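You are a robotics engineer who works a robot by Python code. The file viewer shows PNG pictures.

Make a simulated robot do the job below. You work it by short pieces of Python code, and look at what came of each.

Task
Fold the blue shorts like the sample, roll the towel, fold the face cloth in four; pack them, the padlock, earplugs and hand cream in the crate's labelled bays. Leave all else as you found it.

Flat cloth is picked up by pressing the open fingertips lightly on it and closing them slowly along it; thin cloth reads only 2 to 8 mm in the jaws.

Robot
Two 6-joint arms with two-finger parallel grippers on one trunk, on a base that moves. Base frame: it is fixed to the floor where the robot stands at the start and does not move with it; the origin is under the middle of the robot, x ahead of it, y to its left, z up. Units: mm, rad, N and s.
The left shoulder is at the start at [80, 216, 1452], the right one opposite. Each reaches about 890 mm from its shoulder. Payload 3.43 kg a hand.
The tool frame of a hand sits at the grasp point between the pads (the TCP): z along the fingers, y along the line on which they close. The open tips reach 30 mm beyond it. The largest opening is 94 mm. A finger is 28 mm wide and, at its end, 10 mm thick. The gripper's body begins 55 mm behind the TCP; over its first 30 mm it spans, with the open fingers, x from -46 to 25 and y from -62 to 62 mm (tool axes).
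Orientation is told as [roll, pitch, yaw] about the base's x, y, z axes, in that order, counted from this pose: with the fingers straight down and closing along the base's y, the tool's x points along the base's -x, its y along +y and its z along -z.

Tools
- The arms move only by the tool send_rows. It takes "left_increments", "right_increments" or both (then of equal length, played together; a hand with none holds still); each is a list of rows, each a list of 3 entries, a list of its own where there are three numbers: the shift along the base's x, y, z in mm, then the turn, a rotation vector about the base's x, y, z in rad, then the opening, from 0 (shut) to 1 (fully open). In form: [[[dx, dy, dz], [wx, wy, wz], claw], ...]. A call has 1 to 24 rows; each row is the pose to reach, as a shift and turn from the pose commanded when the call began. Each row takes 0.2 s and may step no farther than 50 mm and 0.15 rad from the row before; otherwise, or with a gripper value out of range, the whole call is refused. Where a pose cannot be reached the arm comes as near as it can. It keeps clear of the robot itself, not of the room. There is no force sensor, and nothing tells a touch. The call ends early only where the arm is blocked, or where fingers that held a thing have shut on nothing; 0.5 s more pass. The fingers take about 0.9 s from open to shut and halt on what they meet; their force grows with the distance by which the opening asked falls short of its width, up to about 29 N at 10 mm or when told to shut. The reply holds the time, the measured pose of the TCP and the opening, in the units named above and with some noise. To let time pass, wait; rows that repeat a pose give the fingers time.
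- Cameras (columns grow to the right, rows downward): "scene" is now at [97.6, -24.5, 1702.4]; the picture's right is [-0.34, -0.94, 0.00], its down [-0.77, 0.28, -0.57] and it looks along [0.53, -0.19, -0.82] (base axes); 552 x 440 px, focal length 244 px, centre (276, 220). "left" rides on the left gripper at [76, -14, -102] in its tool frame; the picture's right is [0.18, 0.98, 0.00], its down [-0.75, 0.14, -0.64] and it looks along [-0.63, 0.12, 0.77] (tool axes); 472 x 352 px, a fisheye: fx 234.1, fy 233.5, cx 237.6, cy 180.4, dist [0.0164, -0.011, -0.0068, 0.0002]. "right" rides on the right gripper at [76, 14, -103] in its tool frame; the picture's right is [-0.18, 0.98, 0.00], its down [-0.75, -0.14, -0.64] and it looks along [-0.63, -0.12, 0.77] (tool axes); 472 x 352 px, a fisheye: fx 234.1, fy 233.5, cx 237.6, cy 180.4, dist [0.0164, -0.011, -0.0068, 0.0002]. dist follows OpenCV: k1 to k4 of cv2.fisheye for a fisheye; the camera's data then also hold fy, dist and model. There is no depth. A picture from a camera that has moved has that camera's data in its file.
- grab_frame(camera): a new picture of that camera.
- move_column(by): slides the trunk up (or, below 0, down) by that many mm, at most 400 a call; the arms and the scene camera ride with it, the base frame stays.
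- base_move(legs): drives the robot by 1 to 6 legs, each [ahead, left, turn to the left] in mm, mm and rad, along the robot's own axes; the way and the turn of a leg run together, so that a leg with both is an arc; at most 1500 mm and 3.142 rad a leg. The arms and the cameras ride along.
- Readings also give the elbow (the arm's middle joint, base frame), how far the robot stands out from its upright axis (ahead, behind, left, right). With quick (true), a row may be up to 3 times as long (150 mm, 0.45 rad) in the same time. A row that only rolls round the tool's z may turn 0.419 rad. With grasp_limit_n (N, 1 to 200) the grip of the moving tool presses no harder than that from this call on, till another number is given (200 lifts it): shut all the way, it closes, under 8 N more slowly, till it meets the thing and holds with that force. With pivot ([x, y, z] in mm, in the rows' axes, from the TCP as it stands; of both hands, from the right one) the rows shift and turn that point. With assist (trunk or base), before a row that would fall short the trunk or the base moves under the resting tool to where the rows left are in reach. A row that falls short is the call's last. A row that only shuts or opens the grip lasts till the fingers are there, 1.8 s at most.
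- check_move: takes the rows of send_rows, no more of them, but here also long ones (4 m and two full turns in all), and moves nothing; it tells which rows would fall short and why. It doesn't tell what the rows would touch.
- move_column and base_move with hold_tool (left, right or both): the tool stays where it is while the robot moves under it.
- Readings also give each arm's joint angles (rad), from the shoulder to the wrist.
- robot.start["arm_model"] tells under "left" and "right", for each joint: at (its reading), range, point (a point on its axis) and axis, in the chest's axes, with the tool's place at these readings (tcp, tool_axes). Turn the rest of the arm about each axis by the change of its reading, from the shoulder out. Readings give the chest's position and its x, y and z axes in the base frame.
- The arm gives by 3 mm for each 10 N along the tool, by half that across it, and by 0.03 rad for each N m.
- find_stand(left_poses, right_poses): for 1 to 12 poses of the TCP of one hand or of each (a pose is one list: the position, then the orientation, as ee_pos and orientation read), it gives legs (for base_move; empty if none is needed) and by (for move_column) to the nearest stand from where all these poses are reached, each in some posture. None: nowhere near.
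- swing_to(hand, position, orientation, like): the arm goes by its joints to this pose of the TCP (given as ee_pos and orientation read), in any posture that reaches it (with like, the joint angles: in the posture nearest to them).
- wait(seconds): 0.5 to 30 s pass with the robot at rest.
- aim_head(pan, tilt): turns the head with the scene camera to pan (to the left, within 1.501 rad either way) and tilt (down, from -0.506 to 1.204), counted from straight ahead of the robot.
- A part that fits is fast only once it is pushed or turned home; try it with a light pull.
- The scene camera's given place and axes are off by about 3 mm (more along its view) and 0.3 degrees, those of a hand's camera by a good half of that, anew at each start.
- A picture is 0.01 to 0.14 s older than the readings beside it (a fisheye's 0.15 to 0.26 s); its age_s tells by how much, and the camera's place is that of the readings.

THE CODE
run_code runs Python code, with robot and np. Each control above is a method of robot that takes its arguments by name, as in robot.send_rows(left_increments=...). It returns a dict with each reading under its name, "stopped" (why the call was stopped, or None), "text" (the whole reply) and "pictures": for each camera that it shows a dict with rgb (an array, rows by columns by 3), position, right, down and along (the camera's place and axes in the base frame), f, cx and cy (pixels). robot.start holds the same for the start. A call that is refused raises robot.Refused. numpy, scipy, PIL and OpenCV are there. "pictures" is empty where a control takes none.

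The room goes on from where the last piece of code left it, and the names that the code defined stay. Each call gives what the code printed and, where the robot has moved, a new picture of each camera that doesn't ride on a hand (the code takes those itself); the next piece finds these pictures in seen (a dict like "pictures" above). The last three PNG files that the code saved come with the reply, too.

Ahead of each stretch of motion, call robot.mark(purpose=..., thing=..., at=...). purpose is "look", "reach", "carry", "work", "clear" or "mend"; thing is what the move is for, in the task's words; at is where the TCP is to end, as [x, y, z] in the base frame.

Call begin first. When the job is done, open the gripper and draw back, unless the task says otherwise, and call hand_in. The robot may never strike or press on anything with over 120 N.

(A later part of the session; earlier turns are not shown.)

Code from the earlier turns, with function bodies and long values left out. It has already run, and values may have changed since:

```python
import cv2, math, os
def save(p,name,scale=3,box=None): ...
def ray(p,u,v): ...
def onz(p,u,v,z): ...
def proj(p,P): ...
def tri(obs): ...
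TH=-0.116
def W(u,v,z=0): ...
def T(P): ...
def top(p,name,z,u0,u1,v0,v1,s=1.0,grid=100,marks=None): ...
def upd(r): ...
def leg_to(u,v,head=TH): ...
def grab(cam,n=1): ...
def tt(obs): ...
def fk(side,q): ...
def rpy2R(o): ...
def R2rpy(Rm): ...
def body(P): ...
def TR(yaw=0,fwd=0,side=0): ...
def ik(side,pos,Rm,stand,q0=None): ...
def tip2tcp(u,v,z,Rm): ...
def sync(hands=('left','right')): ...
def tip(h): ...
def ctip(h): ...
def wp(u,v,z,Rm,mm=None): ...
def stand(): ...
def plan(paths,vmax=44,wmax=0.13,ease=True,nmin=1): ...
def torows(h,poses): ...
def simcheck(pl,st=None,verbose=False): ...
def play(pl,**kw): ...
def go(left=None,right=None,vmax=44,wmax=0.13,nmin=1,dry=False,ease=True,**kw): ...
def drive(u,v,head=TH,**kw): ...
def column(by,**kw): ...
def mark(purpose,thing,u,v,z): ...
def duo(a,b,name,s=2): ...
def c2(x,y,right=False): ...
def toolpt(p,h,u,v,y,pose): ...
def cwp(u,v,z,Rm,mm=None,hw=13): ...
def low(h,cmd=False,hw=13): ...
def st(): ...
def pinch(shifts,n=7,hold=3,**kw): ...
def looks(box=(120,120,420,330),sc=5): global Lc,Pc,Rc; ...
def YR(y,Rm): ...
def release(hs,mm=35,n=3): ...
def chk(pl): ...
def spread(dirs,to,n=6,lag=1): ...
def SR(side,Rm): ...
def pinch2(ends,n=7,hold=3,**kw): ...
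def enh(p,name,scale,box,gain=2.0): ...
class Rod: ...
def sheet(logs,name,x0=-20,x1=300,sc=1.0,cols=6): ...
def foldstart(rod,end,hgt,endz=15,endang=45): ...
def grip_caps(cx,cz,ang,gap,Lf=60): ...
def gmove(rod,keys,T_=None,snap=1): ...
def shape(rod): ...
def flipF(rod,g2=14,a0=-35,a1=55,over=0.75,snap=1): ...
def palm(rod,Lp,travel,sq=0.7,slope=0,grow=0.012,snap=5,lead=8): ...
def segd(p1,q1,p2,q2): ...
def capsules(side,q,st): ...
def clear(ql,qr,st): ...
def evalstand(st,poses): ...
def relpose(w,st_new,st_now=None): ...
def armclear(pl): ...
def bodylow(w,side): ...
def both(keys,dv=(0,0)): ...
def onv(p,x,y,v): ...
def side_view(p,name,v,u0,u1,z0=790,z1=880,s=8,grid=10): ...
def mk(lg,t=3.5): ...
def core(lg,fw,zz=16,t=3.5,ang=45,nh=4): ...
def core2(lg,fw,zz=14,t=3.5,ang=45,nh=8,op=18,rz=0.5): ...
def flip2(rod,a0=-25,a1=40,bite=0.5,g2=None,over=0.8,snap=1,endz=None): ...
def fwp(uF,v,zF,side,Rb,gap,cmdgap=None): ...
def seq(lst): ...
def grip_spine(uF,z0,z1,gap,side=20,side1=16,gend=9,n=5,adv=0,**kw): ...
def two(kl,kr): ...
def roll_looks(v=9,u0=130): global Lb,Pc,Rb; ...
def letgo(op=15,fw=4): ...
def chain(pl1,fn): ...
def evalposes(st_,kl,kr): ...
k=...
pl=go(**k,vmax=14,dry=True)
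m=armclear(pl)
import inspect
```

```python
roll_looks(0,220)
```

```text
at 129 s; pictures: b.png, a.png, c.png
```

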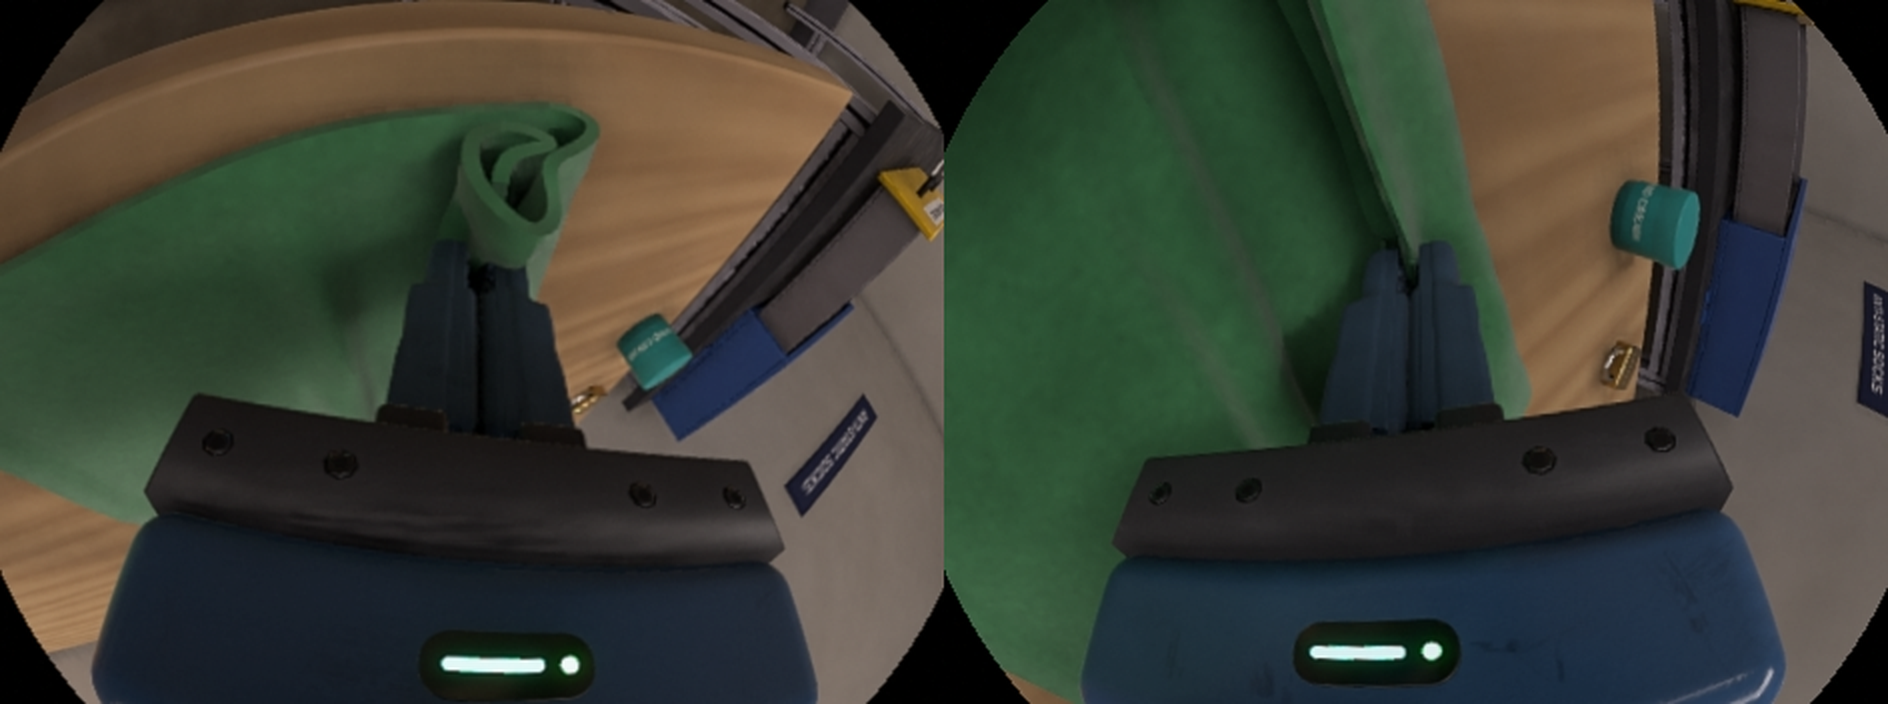

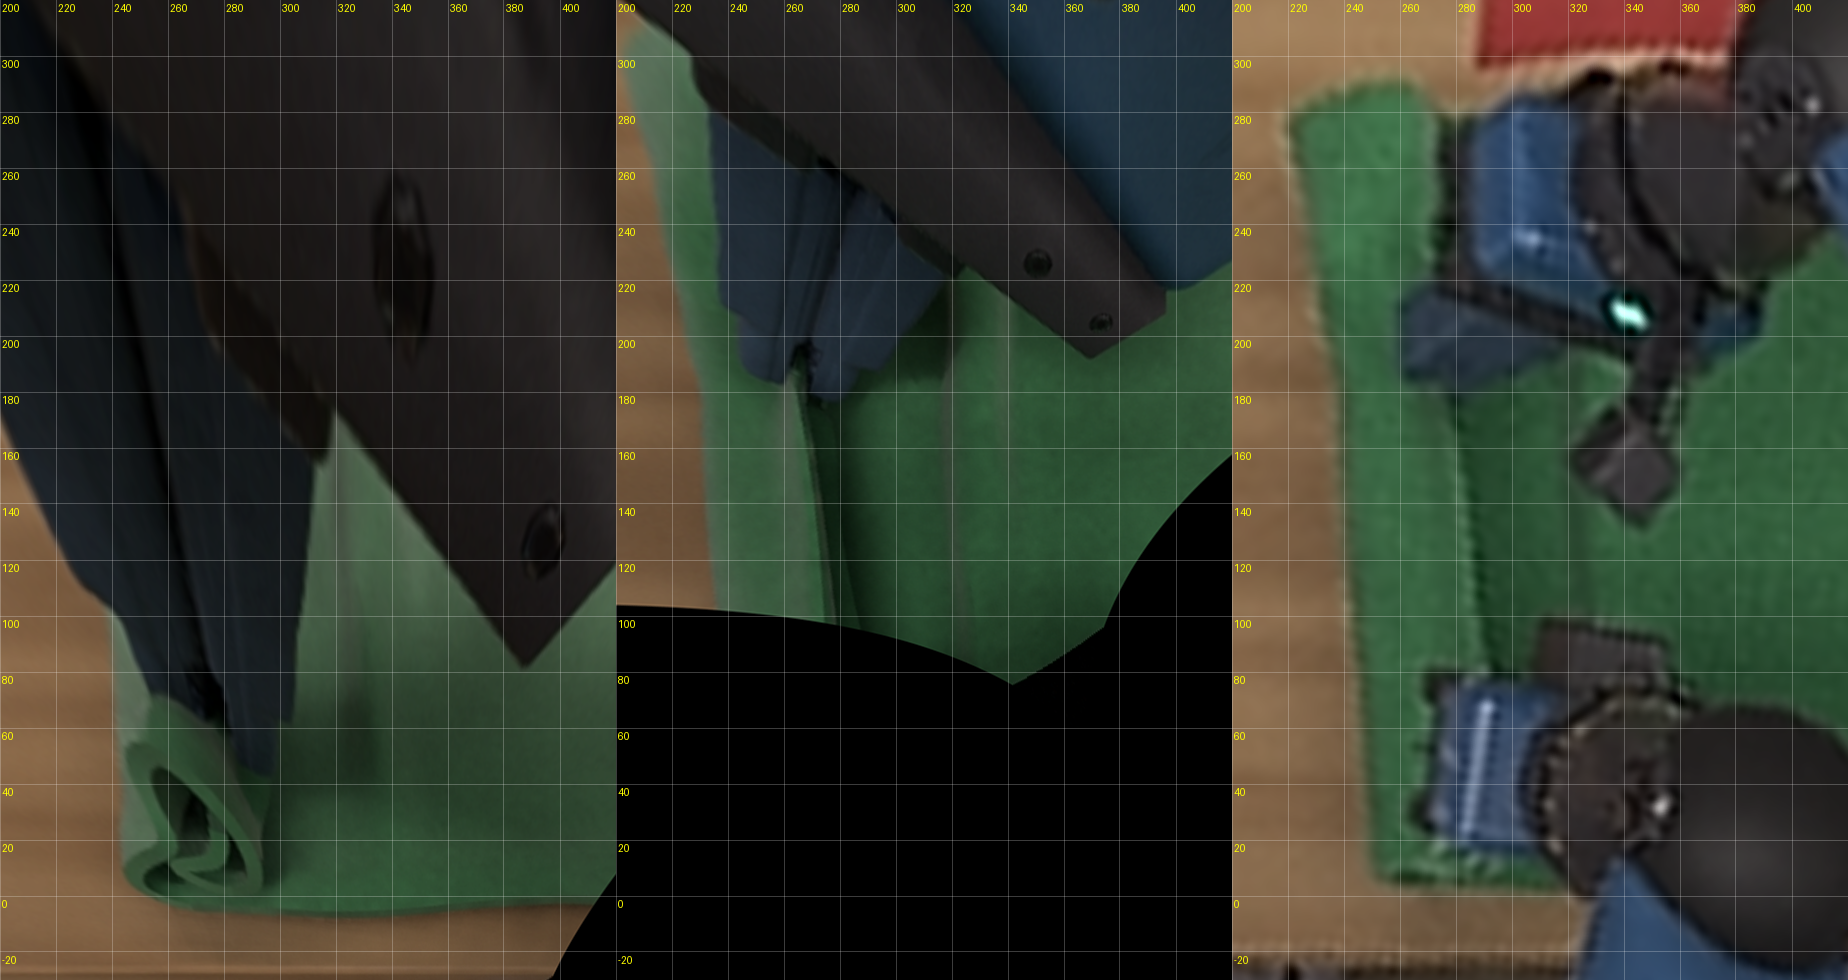

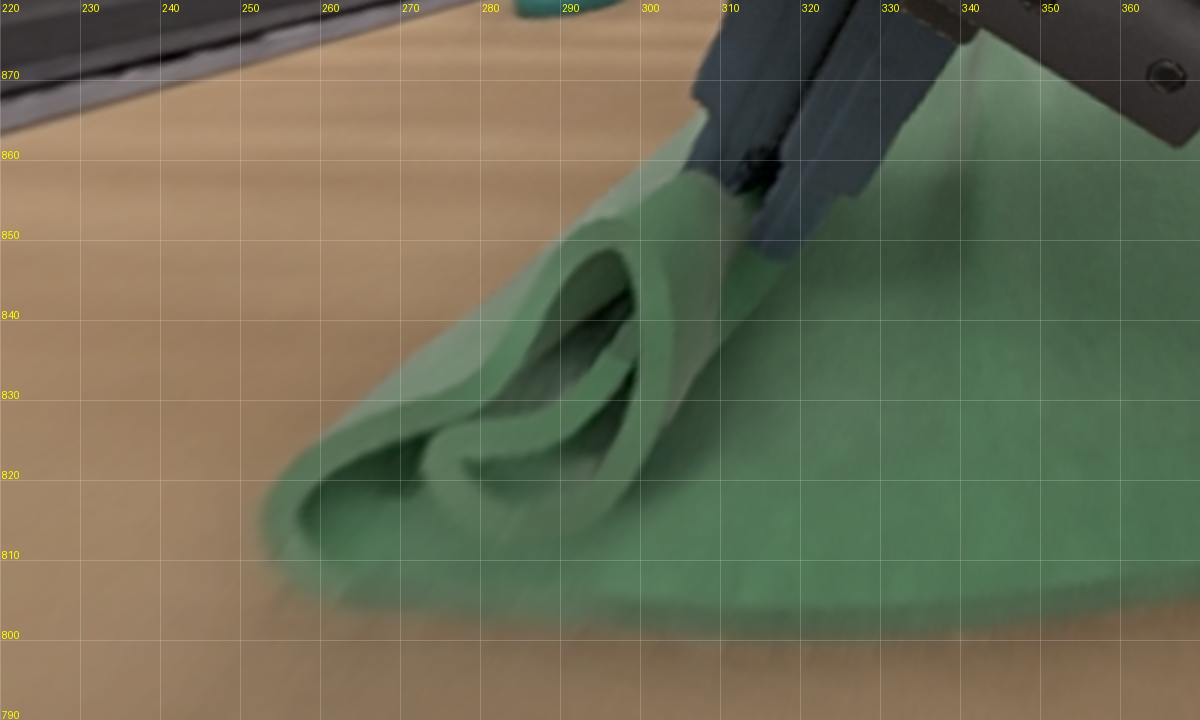

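```python
print(stand())
```

```text
(np.float64(530.7195144306955), np.float64(-239.78598166374675), 0.747, np.float64(1396.2))
at 129 s; pictures: none, as the robot has not moved
```

```python
kl=[(300,818,-42),(290,860,-10),(270,809,20),(310,835,-5),(350,825,-30),(370,820,-40)]
kr=[(292,818,-46),(282,860,-10),(256,809,20),(300,835,-5),(345,825,-35),(368,820,-45)]
for bu in (570,585,600,620):
  for bv in (-240,-220):
    print(bu,bv)
    for e in evalposes((bu,bv,0.747,1396.2),kl,kr): print('   ',e)
```

```text
570 -240
    (0, 0, 31, 'J1L -1.05 elbR 1.64 pitchR -1.02')
    (0, 0, 33, 'J1L -0.65 elbR 1.65 pitchR -1.68')
    (0, 0, 33, 'J1L -0.25 elbR 0.76 pitchR -1.71')
    (0, 0, 33, 'J1L -0.65 elbR 1.58 pitchR -1.68')
    (0, 0, 30, 'J1L -1.08 elbR 1.80 pitchR -1.25')
    (0, 0, 30, 'J1L -1.23 elbR 1.77 pitchR -1.16')
570 -220
    (0, 0, 31, 'J1L -1.07 elbR 1.68 pitchR -0.99')
    (0, 0, 33, 'J1L -0.65 elbR 1.68 pitchR -1.69')
    (0, 0, 33, 'J1L -0.22 elbR 0.83 pitchR -1.74')
    (0, 0, 33, 'J1L -0.65 elbR 1.62 pitchR -1.69')
    (0, 0, 30, 'J1L -1.11 elbR 1.83 pitchR -1.23')
    (0, 0, 30, 'J1L -1.26 elbR 1.81 pitchR -1.13')
585 -240
    (0, 0, 31, 'J1L -1.00 elbR 1.61 pitchR -1.00')
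    (0, 0, 33, 'J1L -0.60 elbR 1.60 pitchR -1.67')
    (0, 0, 33, 'J1L -0.21 elbR 0.62 pitchR -1.64')
    (0, 0, 33, 'J1L -0.61 elbR 1.53 pitchR -1.67')
    (0, 0, 30, 'J1L -1.04 elbR 1.77 pitchR -1.23')
    (0, 0, 30, 'J1L -1.19 elbR 1.75 pitchR -1.13')
585 -220
    (0, 0, 31, 'J1L -1.02 elbR 1.65 pitchR -0.97')
    (0, 0, 33, 'J1L -0.59 elbR 1.64 pitchR -1.67')
    (0, 0, 33, 'J1L -0.18 elbR 0.70 pitchR -1.69')
    (0, 0, 33, 'J1L -0.60 elbR 1.57 pitchR -1.68')
    (0, 0, 30, 'J1L -1.06 elbR 1.81 pitchR -1.21')
    (0, 0, 30, 'J1L -1.22 elbR 1.79 pitchR -1.10')
600 -240
    (0, 0, 31, 'J1L -0.95 elbR 1.58 pitchR -0.98')
    (0, 0, 33, 'J1L -0.56 elbR 1.55 pitchR -1.65')
    (0, 0, 33, 'J1L -0.17 elbR 0.37 pitchR -1.52')
    (0, 0, 33, 'J1L -0.56 elbR 1.48 pitchR -1.66')
    (0, 0, 30, 'J1L -0.99 elbR 1.74 pitchR -1.22')
    (0, 0, 30, 'J1L -1.15 elbR 1.73 pitchR -1.11')
600 -220
    (0, 0, 31, 'J1L -0.97 elbR 1.62 pitchR -0.96')
    (0, 0, 33, 'J1L -0.54 elbR 1.59 pitchR -1.66')
    (0, 0, 33, 'J1L -0.14 elbR 0.53 pitchR -1.61')
    (0, 0, 33, 'J1L -0.54 elbR 1.52 pitchR -1.67')
    (0, 0, 30, 'J1L -1.01 elbR 1.78 pitchR -1.20')
    (0, 0, 30, 'J1L -1.17 elbR 1.77 pitchR -1.08')
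620 -240
    (0, 0, 31, 'J1L -0.89 elbR 1.54 pitchR -0.96')
    (0, 0, 33, 'J1L -0.49 elbR 1.48 pitchR -1.63')
    (0, 10, 27, 'J1L -0.13 elbR 0.22 pitchR -1.42')
    (0, 0, 33, 'J1L -0.49 elbR 1.41 pitchR -1.63')
    (0, 0, 30, 'J1L -0.93 elbR 1.70 pitchR -1.20')
    (0, 0, 30, 'J1L -1.09 elbR 1.70 pitchR -1.08')
620 -220
    (0, 0, 31, 'J1L -0.90 elbR 1.57 pitchR -0.93')
    (0, 0, 33, 'J1L -0.47 elbR 1.52 pitchR -1.64')
    (0, 5, 30, 'J1L -0.09 elbR 0.22 pitchR -1.44')
    (0, 0, 33, 'J1L -0.48 elbR 1.45 pitchR -1.64')
    (0, 0, 30, 'J1L -0.94 elbR 1.74 pitchR -1.18')
    (0, 0, 30, 'J1L -1.11 elbR 1.74 pitchR -1.05')
at 129 s; pictures: none, as the robot has not moved
```

```python
mark('work','towel: roll',305,115,818)
drive(598,-236,TH+0.747,hold_tool='both')
st()
pl=go(**two([(298,819,-41)],[(288,819,-48)]),vmax=20,dry=True)
if chk(pl): play(pl)
roll_looks(0,230)
```

```text
base None [ 5.97924e+02 -2.36788e+02  7.39000e-01  1.39620e+03] t 130.9
left low [285.4  41.7 820.8] cmd [285.4  41.7 820.8] w 6.3 q [-0.805, -0.166, 0.0, 1.787, -0.567, -1.292, 0.028]
right low [270.8 190.9 820.5] cmd [270.8 190.9 820.5] w 5.0 q [-0.14, -0.01, 0.0, 1.56, 0.562, -0.986, 0.703]
left rows 3 ik err [0, 0, 0] min elbow z 1032 max dq 0.1 end q [-0.94 -0.14  0.    1.69 -0.76 -1.34  0.17]
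right rows 3 ik err [0, 0, 0] min elbow z 1032 max dq 0.06 end q [-0.08 -0.06  0.    1.57  0.67 -0.95  0.58]
every row is in reach
left tip [302.3  54.5 823.8] cmd [300.9  53.2 822.4] w 6.3 t 131.9
right tip [289.1 191.5 819.5] cmd [288. 192. 819.] w 5.0 t 131.9
at 132 s; pictures: scene, b.png, a.png, c.png
```

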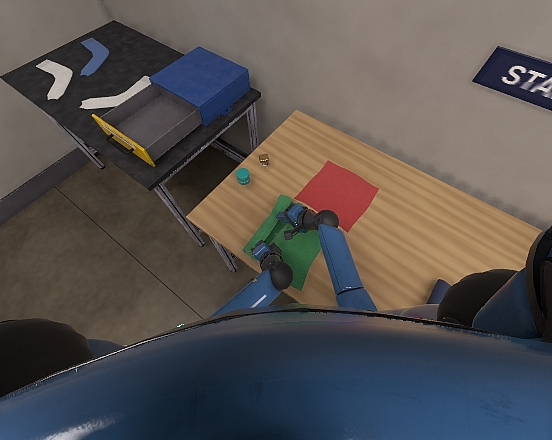

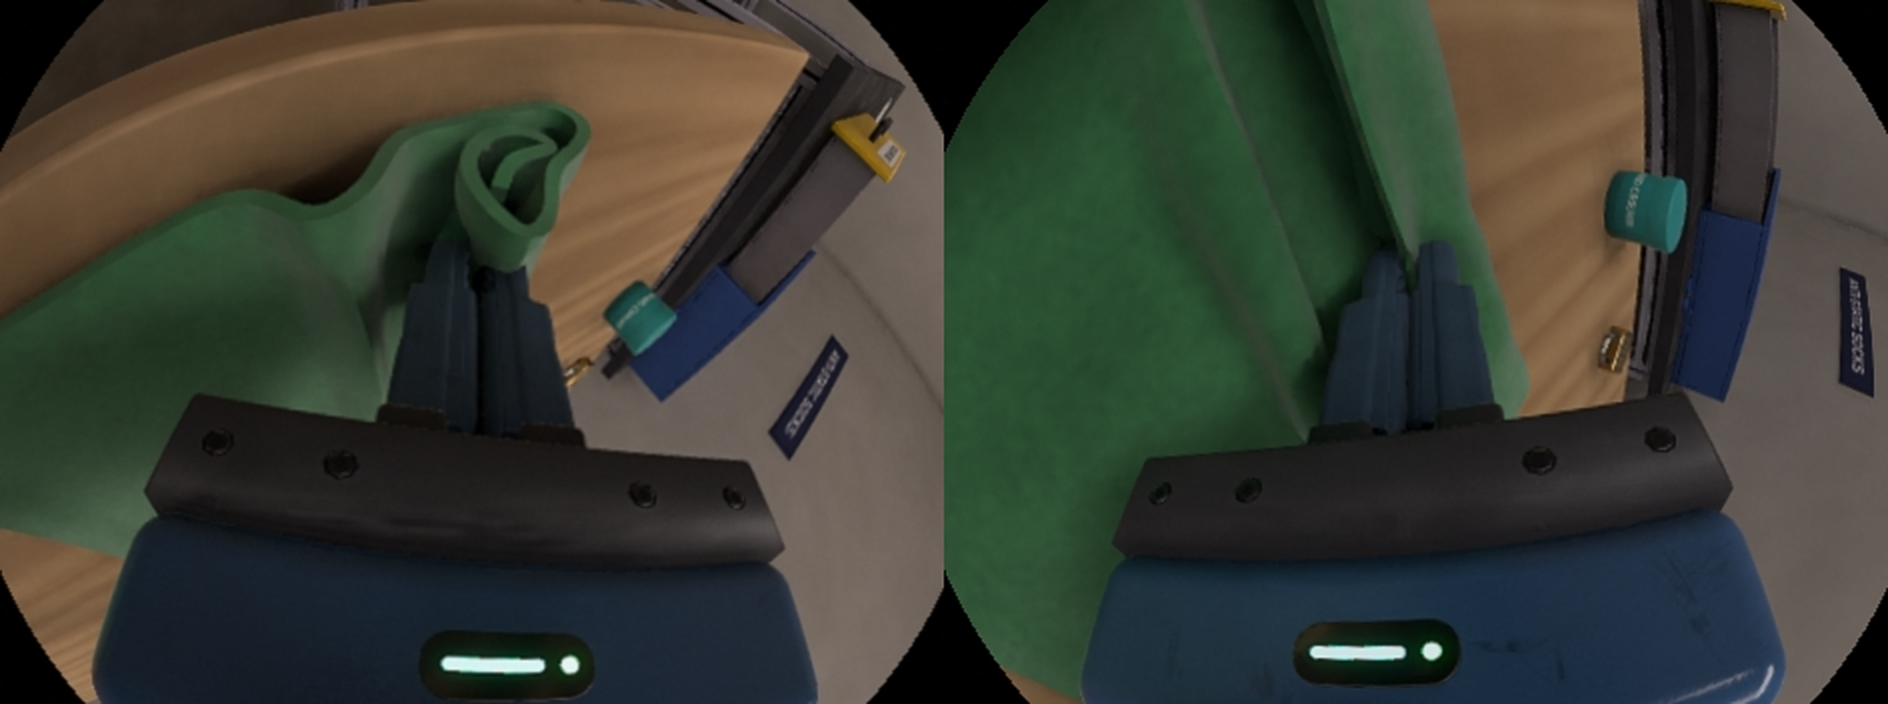

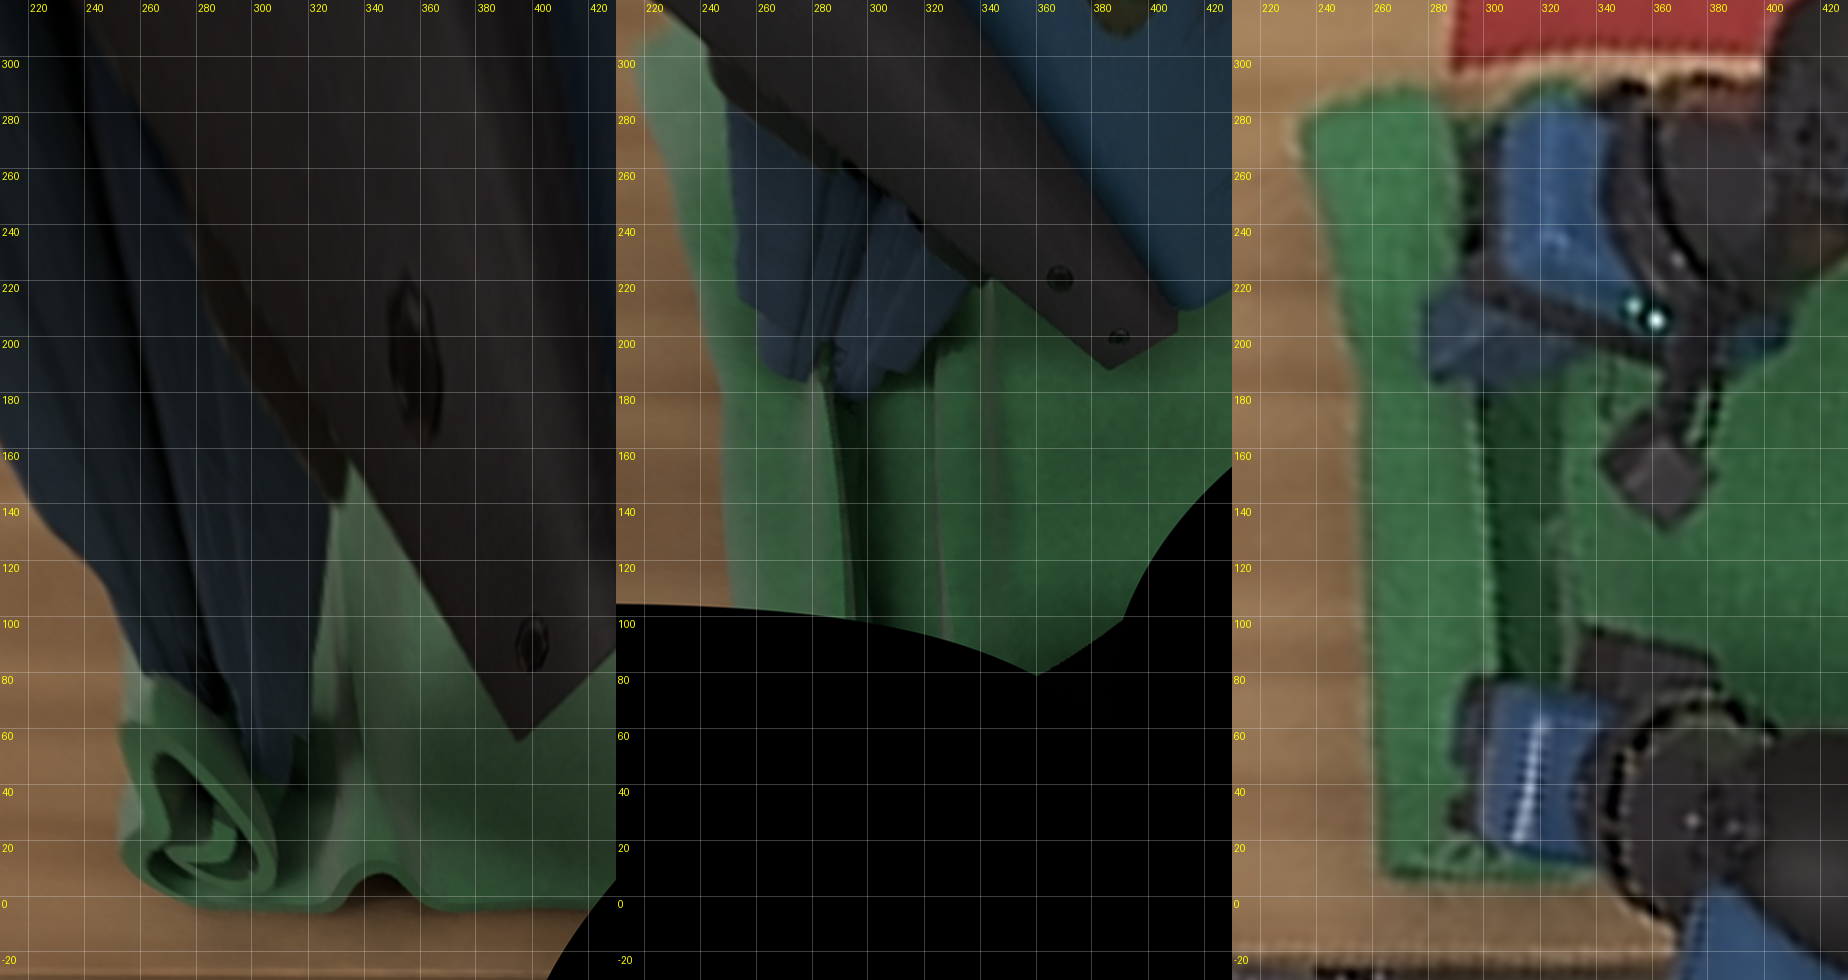

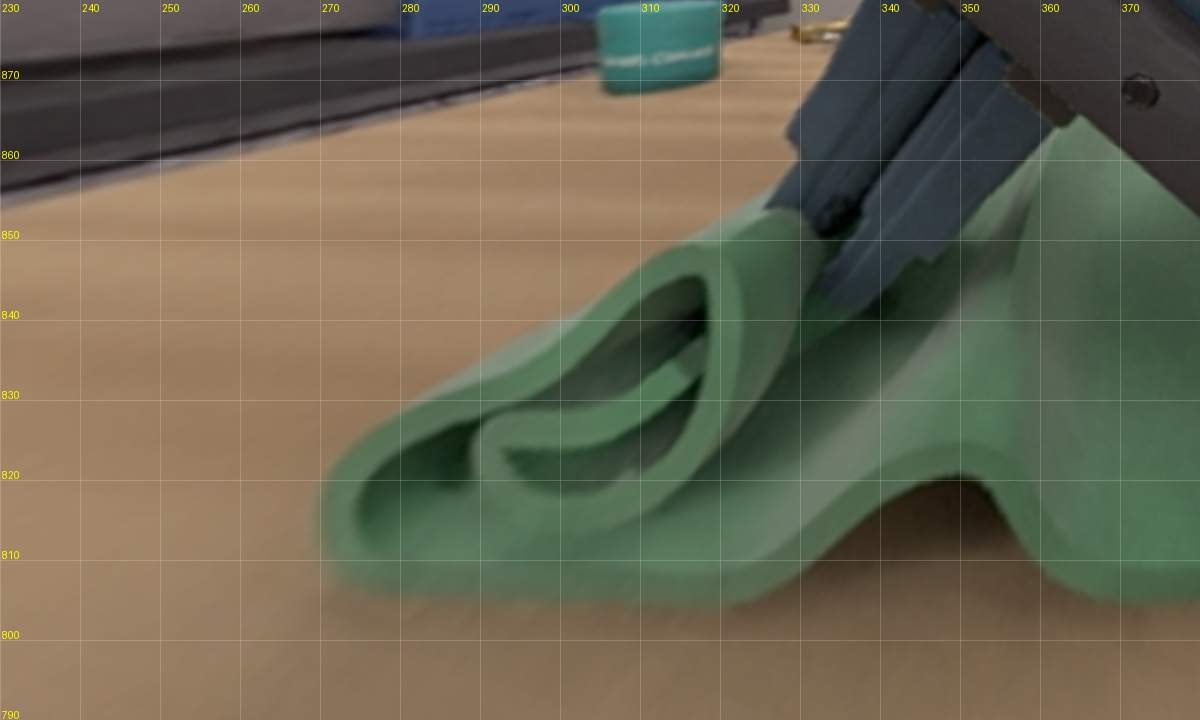

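```python
mark('mend','towel: pull the ruck flat',275,115,818)
pl=go(**two([(279,819,-41)],[(272,819,-48)]),vmax=14,dry=True)
if chk(pl): play(pl)
roll_looks(0,220)
```

```text
left rows 3 ik err [0, 0, 0] min elbow z 1032 max dq 0.03 end q [-0.88 -0.15  0.    1.7  -0.75 -1.3   0.12]
right rows 3 ik err [0, 0, 0] min elbow z 1033 max dq 0.02 end q [-0.11 -0.03  0.    1.53  0.66 -0.93  0.61]
every row is in reach
left tip [282.6  54.6 823.4] cmd [281.9  53.2 822.4] w 5.9 t 132.9
right tip [273.  191.9 819.2] cmd [272. 192. 819.] w 5.0 t 132.9
at 133 s; pictures: scene, b.png, a.png, c.png
```

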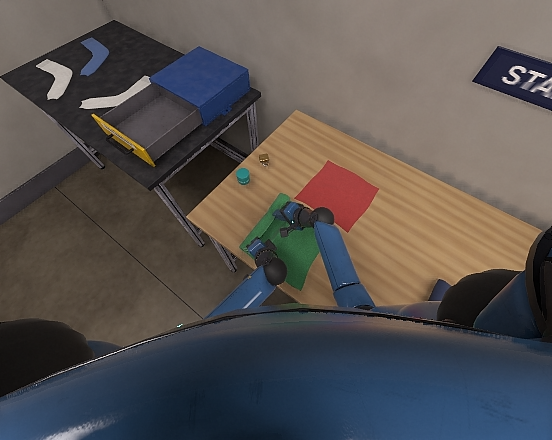

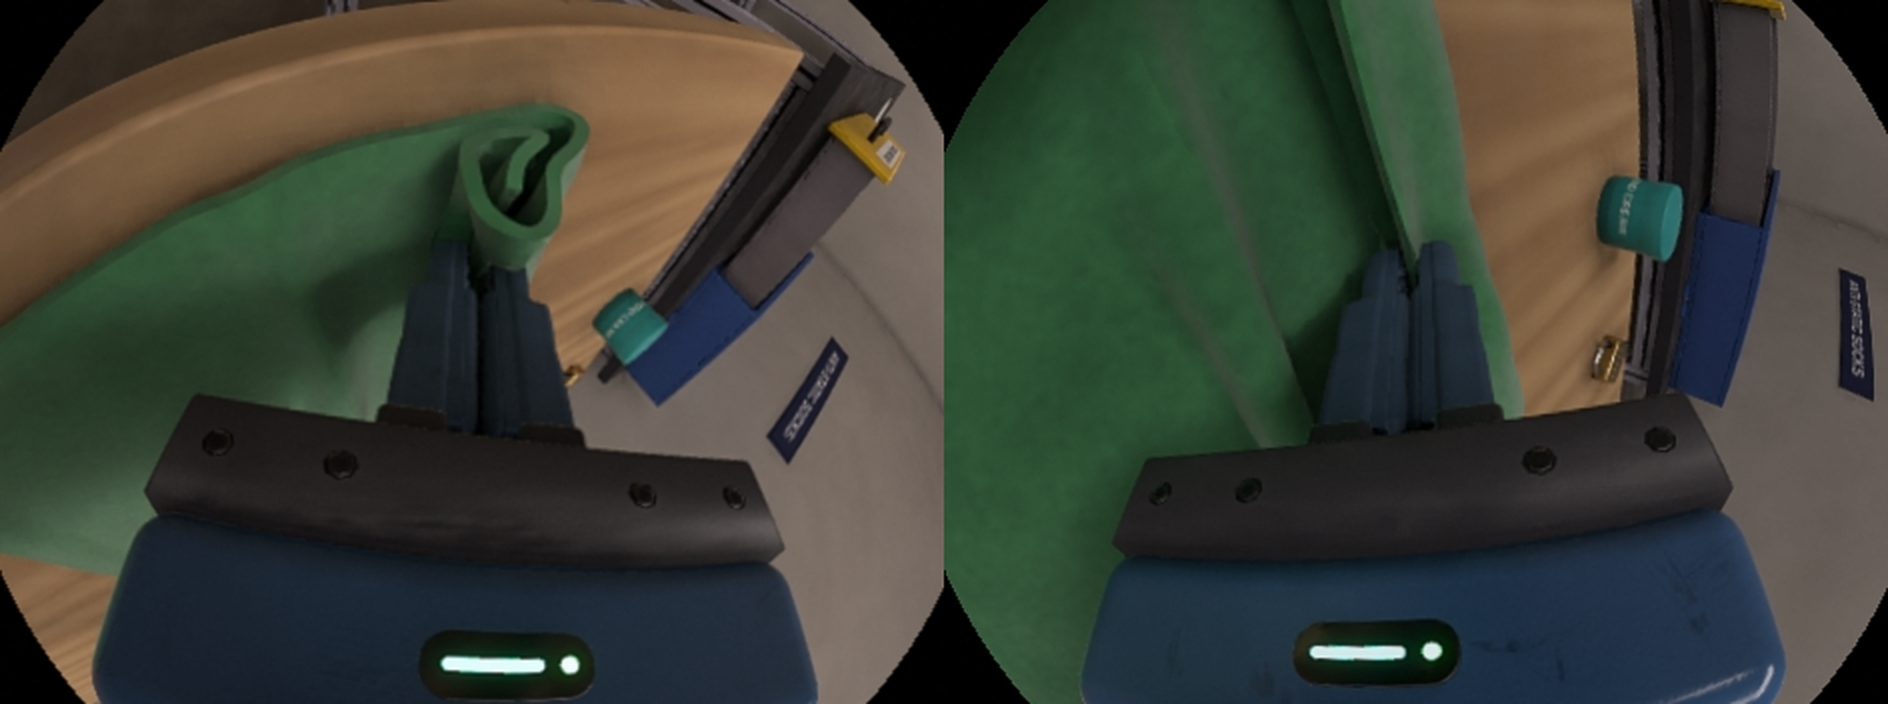

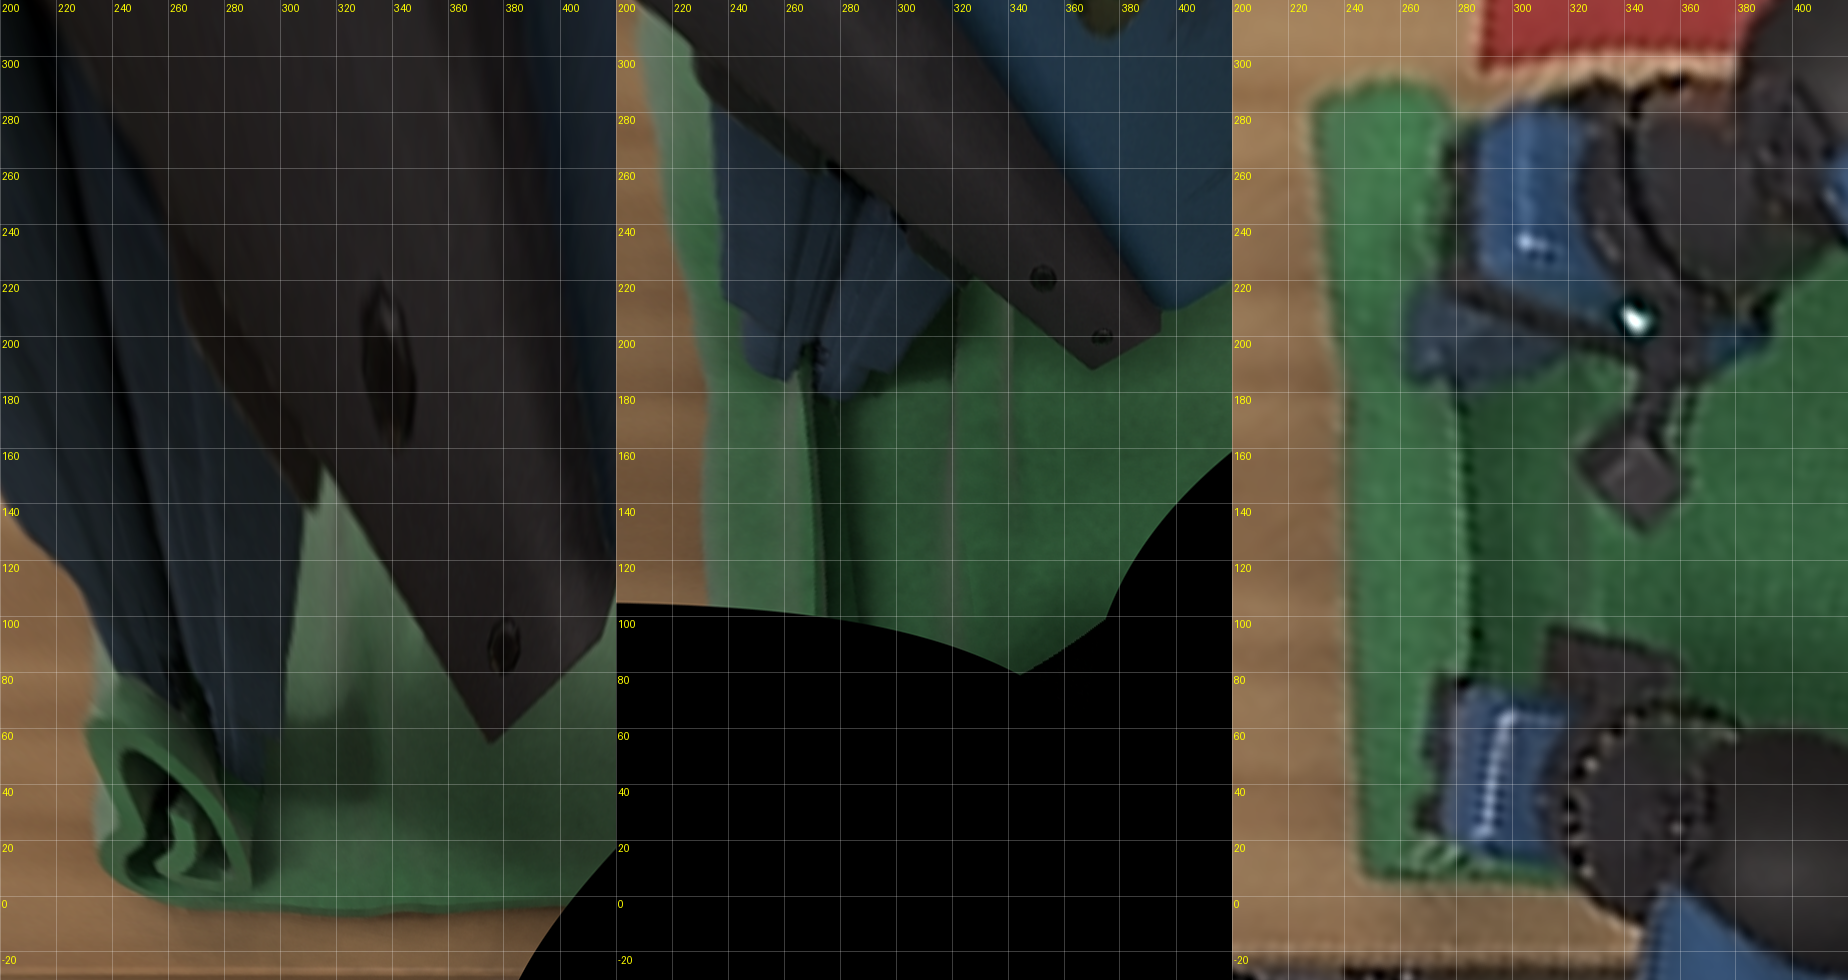

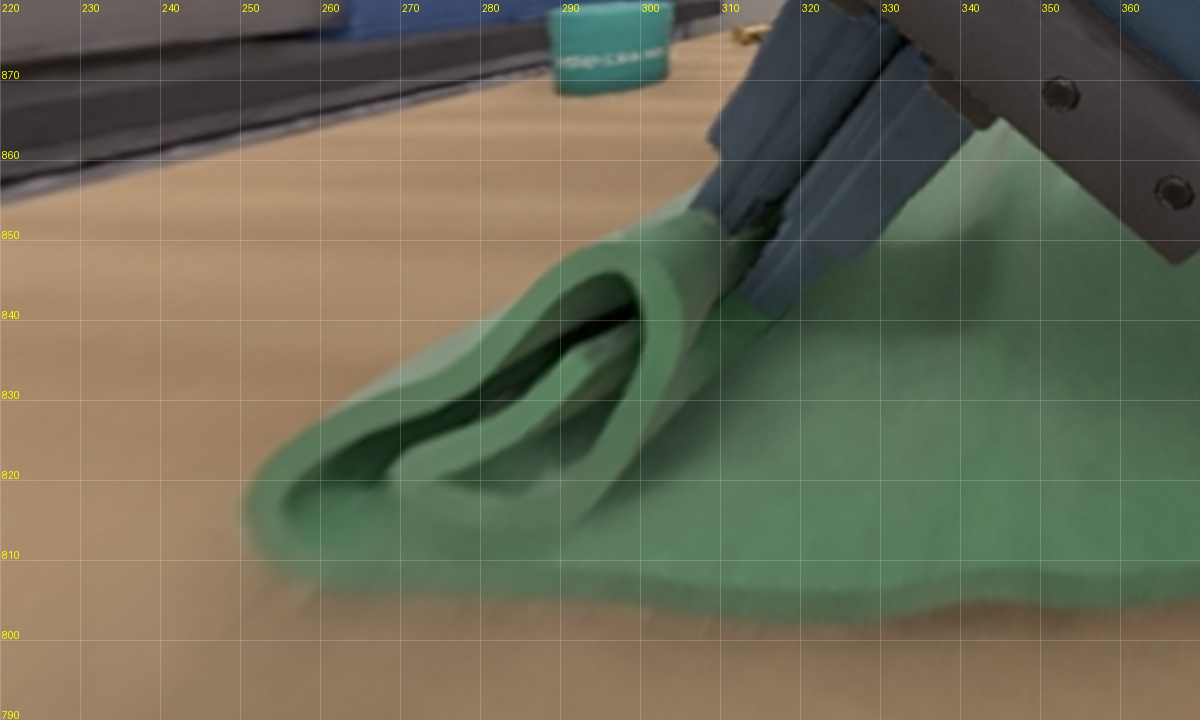

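```python
mark('clear','towel: let go of the roll',290,115,865)
p1=letgo(16,0)
pl=chain(p1,lambda:plan(two([(300,842,-40,18),(310,866,-30,26),(285,872,0,38)],[(296,840,-46,18),(306,866,-33,26),(278,872,0,38)]),vmax=30))
simcheck(pl); armclear(pl)
if chk(pl): play(pl)
roll_looks(0,220)
```

```text
left rows 12 ik err [0, 0, 0, 0, 0, 0, 0, 0, 0, 0, 0, 0] min elbow z 1032 max dq 0.14 end q [-0.41 -0.1   0.    1.99  0.11 -1.56 -0.31]
right rows 12 ik err [0, 0, 0, 0, 0, 0, 0, 0, 0, 0, 0, 0] min elbow z 1032 max dq 0.17 end q [-0.35  0.37  0.    1.43  0.   -1.8   1.09]
clear [30, 30, 30, 30, 30, 30, 31, 31, 32, 32, 32, 32]
every row is in reach
left tip [284.9  53.6 876.4] cmd [285.   53.2 876.4] w 38.6 t 141.0
right tip [277.7 192.  872.2] cmd [278. 192. 872.] w 38.9 t 141.0
at 141 s; pictures: scene, b.png, a.png, c.png
```

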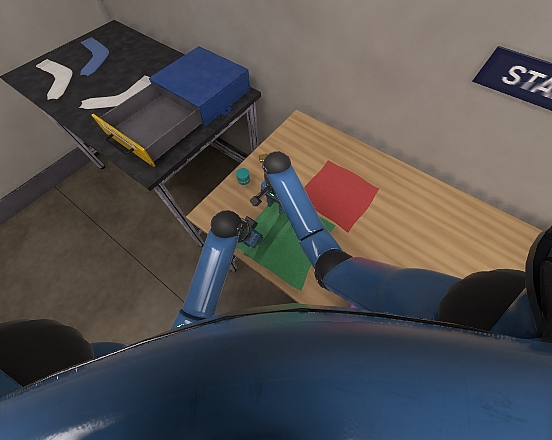

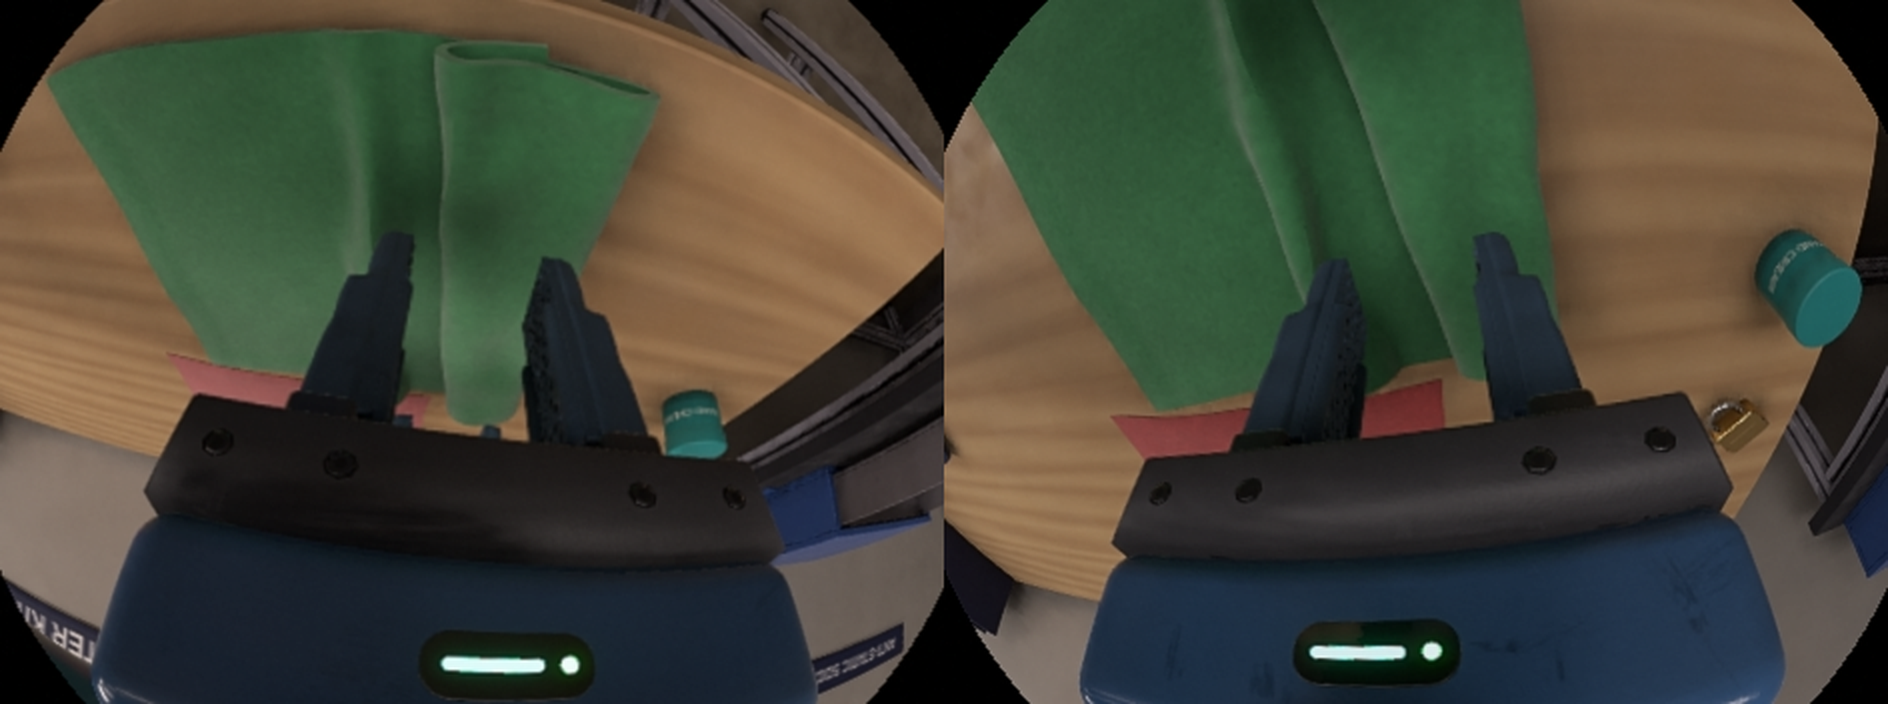

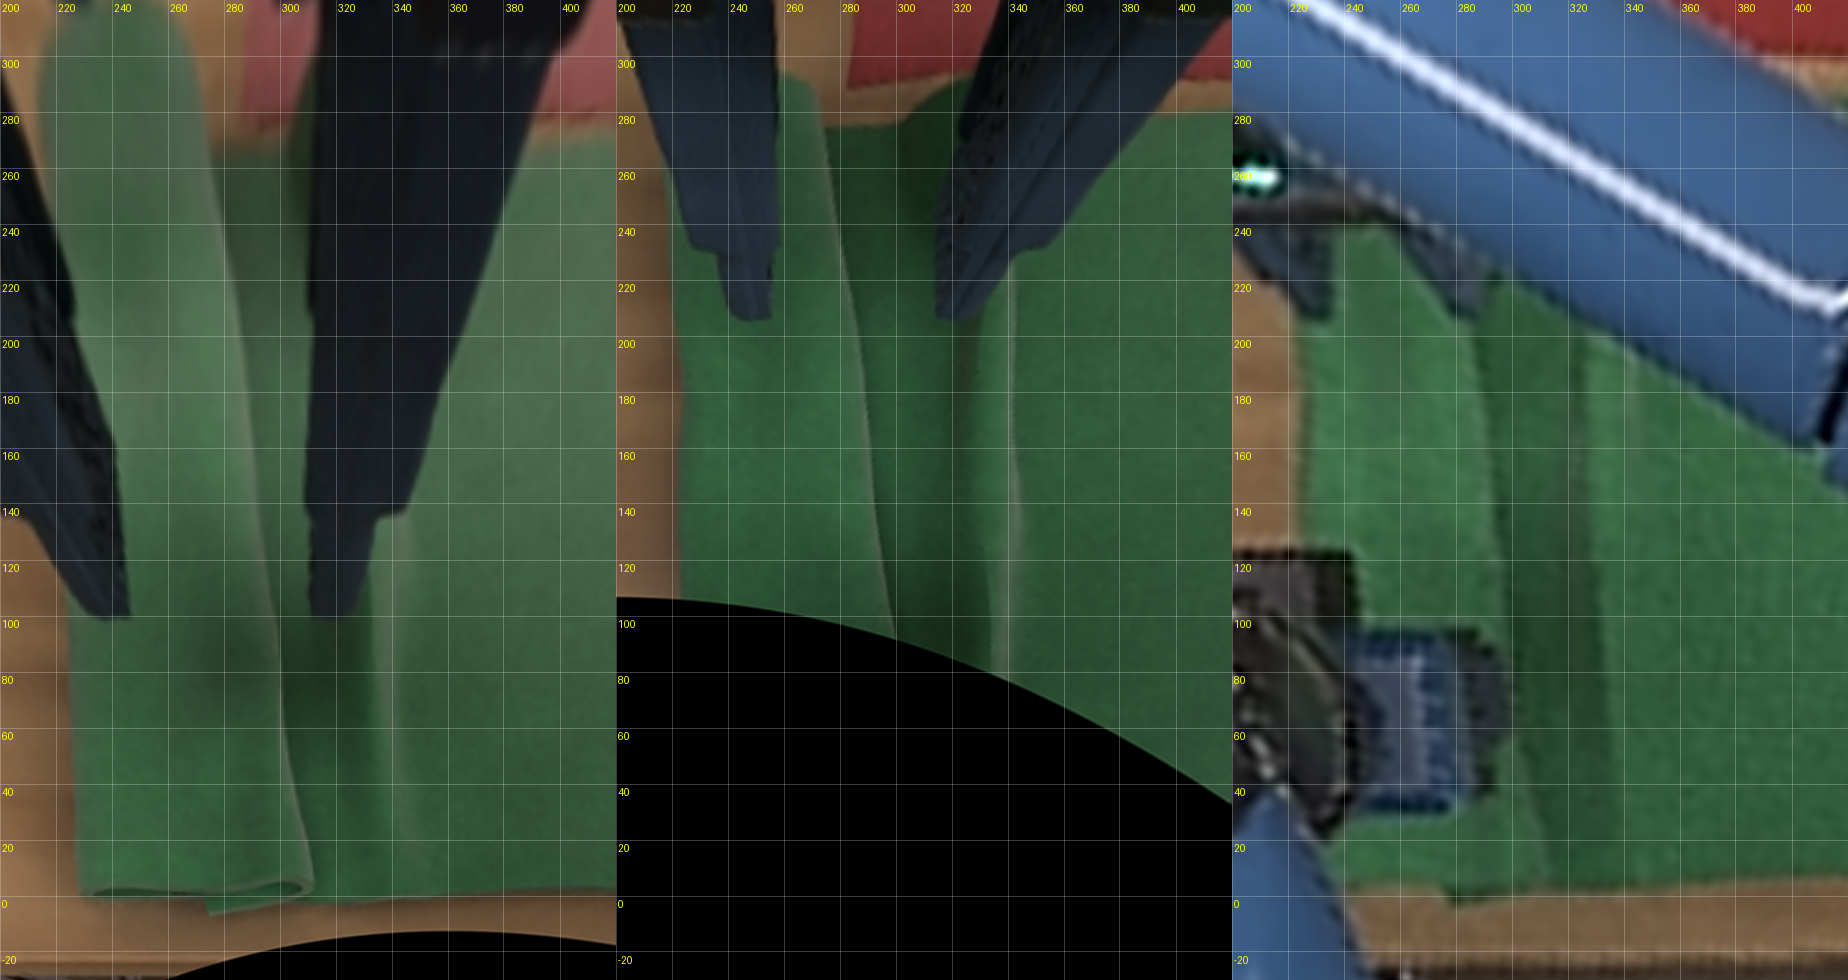

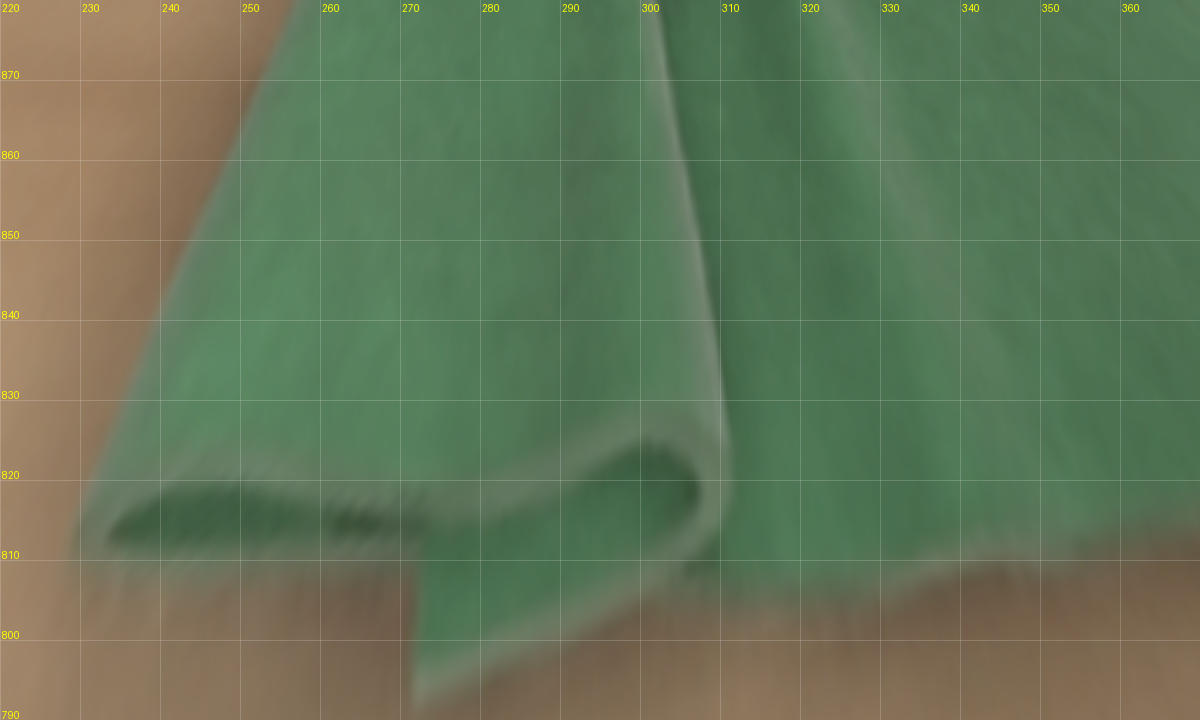

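```python
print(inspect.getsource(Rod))
import types
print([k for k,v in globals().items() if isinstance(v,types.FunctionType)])
for h in('left','right'): print([ (j['range']) for j in robot.start['arm_model'][h]['joints']] if 'joints' in robot.start['arm_model'][h] else robot.start['arm_model'][h])
import shutil,os; print(shutil.which('gcc'),shutil.which('cc'),os.cpu_count())
try:
    import numba; print(numba.__version__)
except Exception as e: print(e)
```

```text
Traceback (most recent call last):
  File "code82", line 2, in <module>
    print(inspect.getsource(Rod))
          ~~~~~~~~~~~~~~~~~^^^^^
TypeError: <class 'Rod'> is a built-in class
at 141 s; pictures: none, as the robot has not moved
```

```python
import time
r_=Rod(); t0=time.time(); r_.run(0.35); print(time.time()-t0)
```

```text
0.09060788154602051
at 141 s; pictures: none, as the robot has not moved
```

```python
Lb=grab('left',4);Rb=grab('right',4);Pc=grab('scene',4)
save(Lb,'a.png',8,(150,0,350,120))
save(Rb,'b.png',6,(130,0,330,220))
save(Pc,'c.png',8,(220,160,350,300))
```

```text
at 141 s; pictures: a.png, b.png, c.png
```

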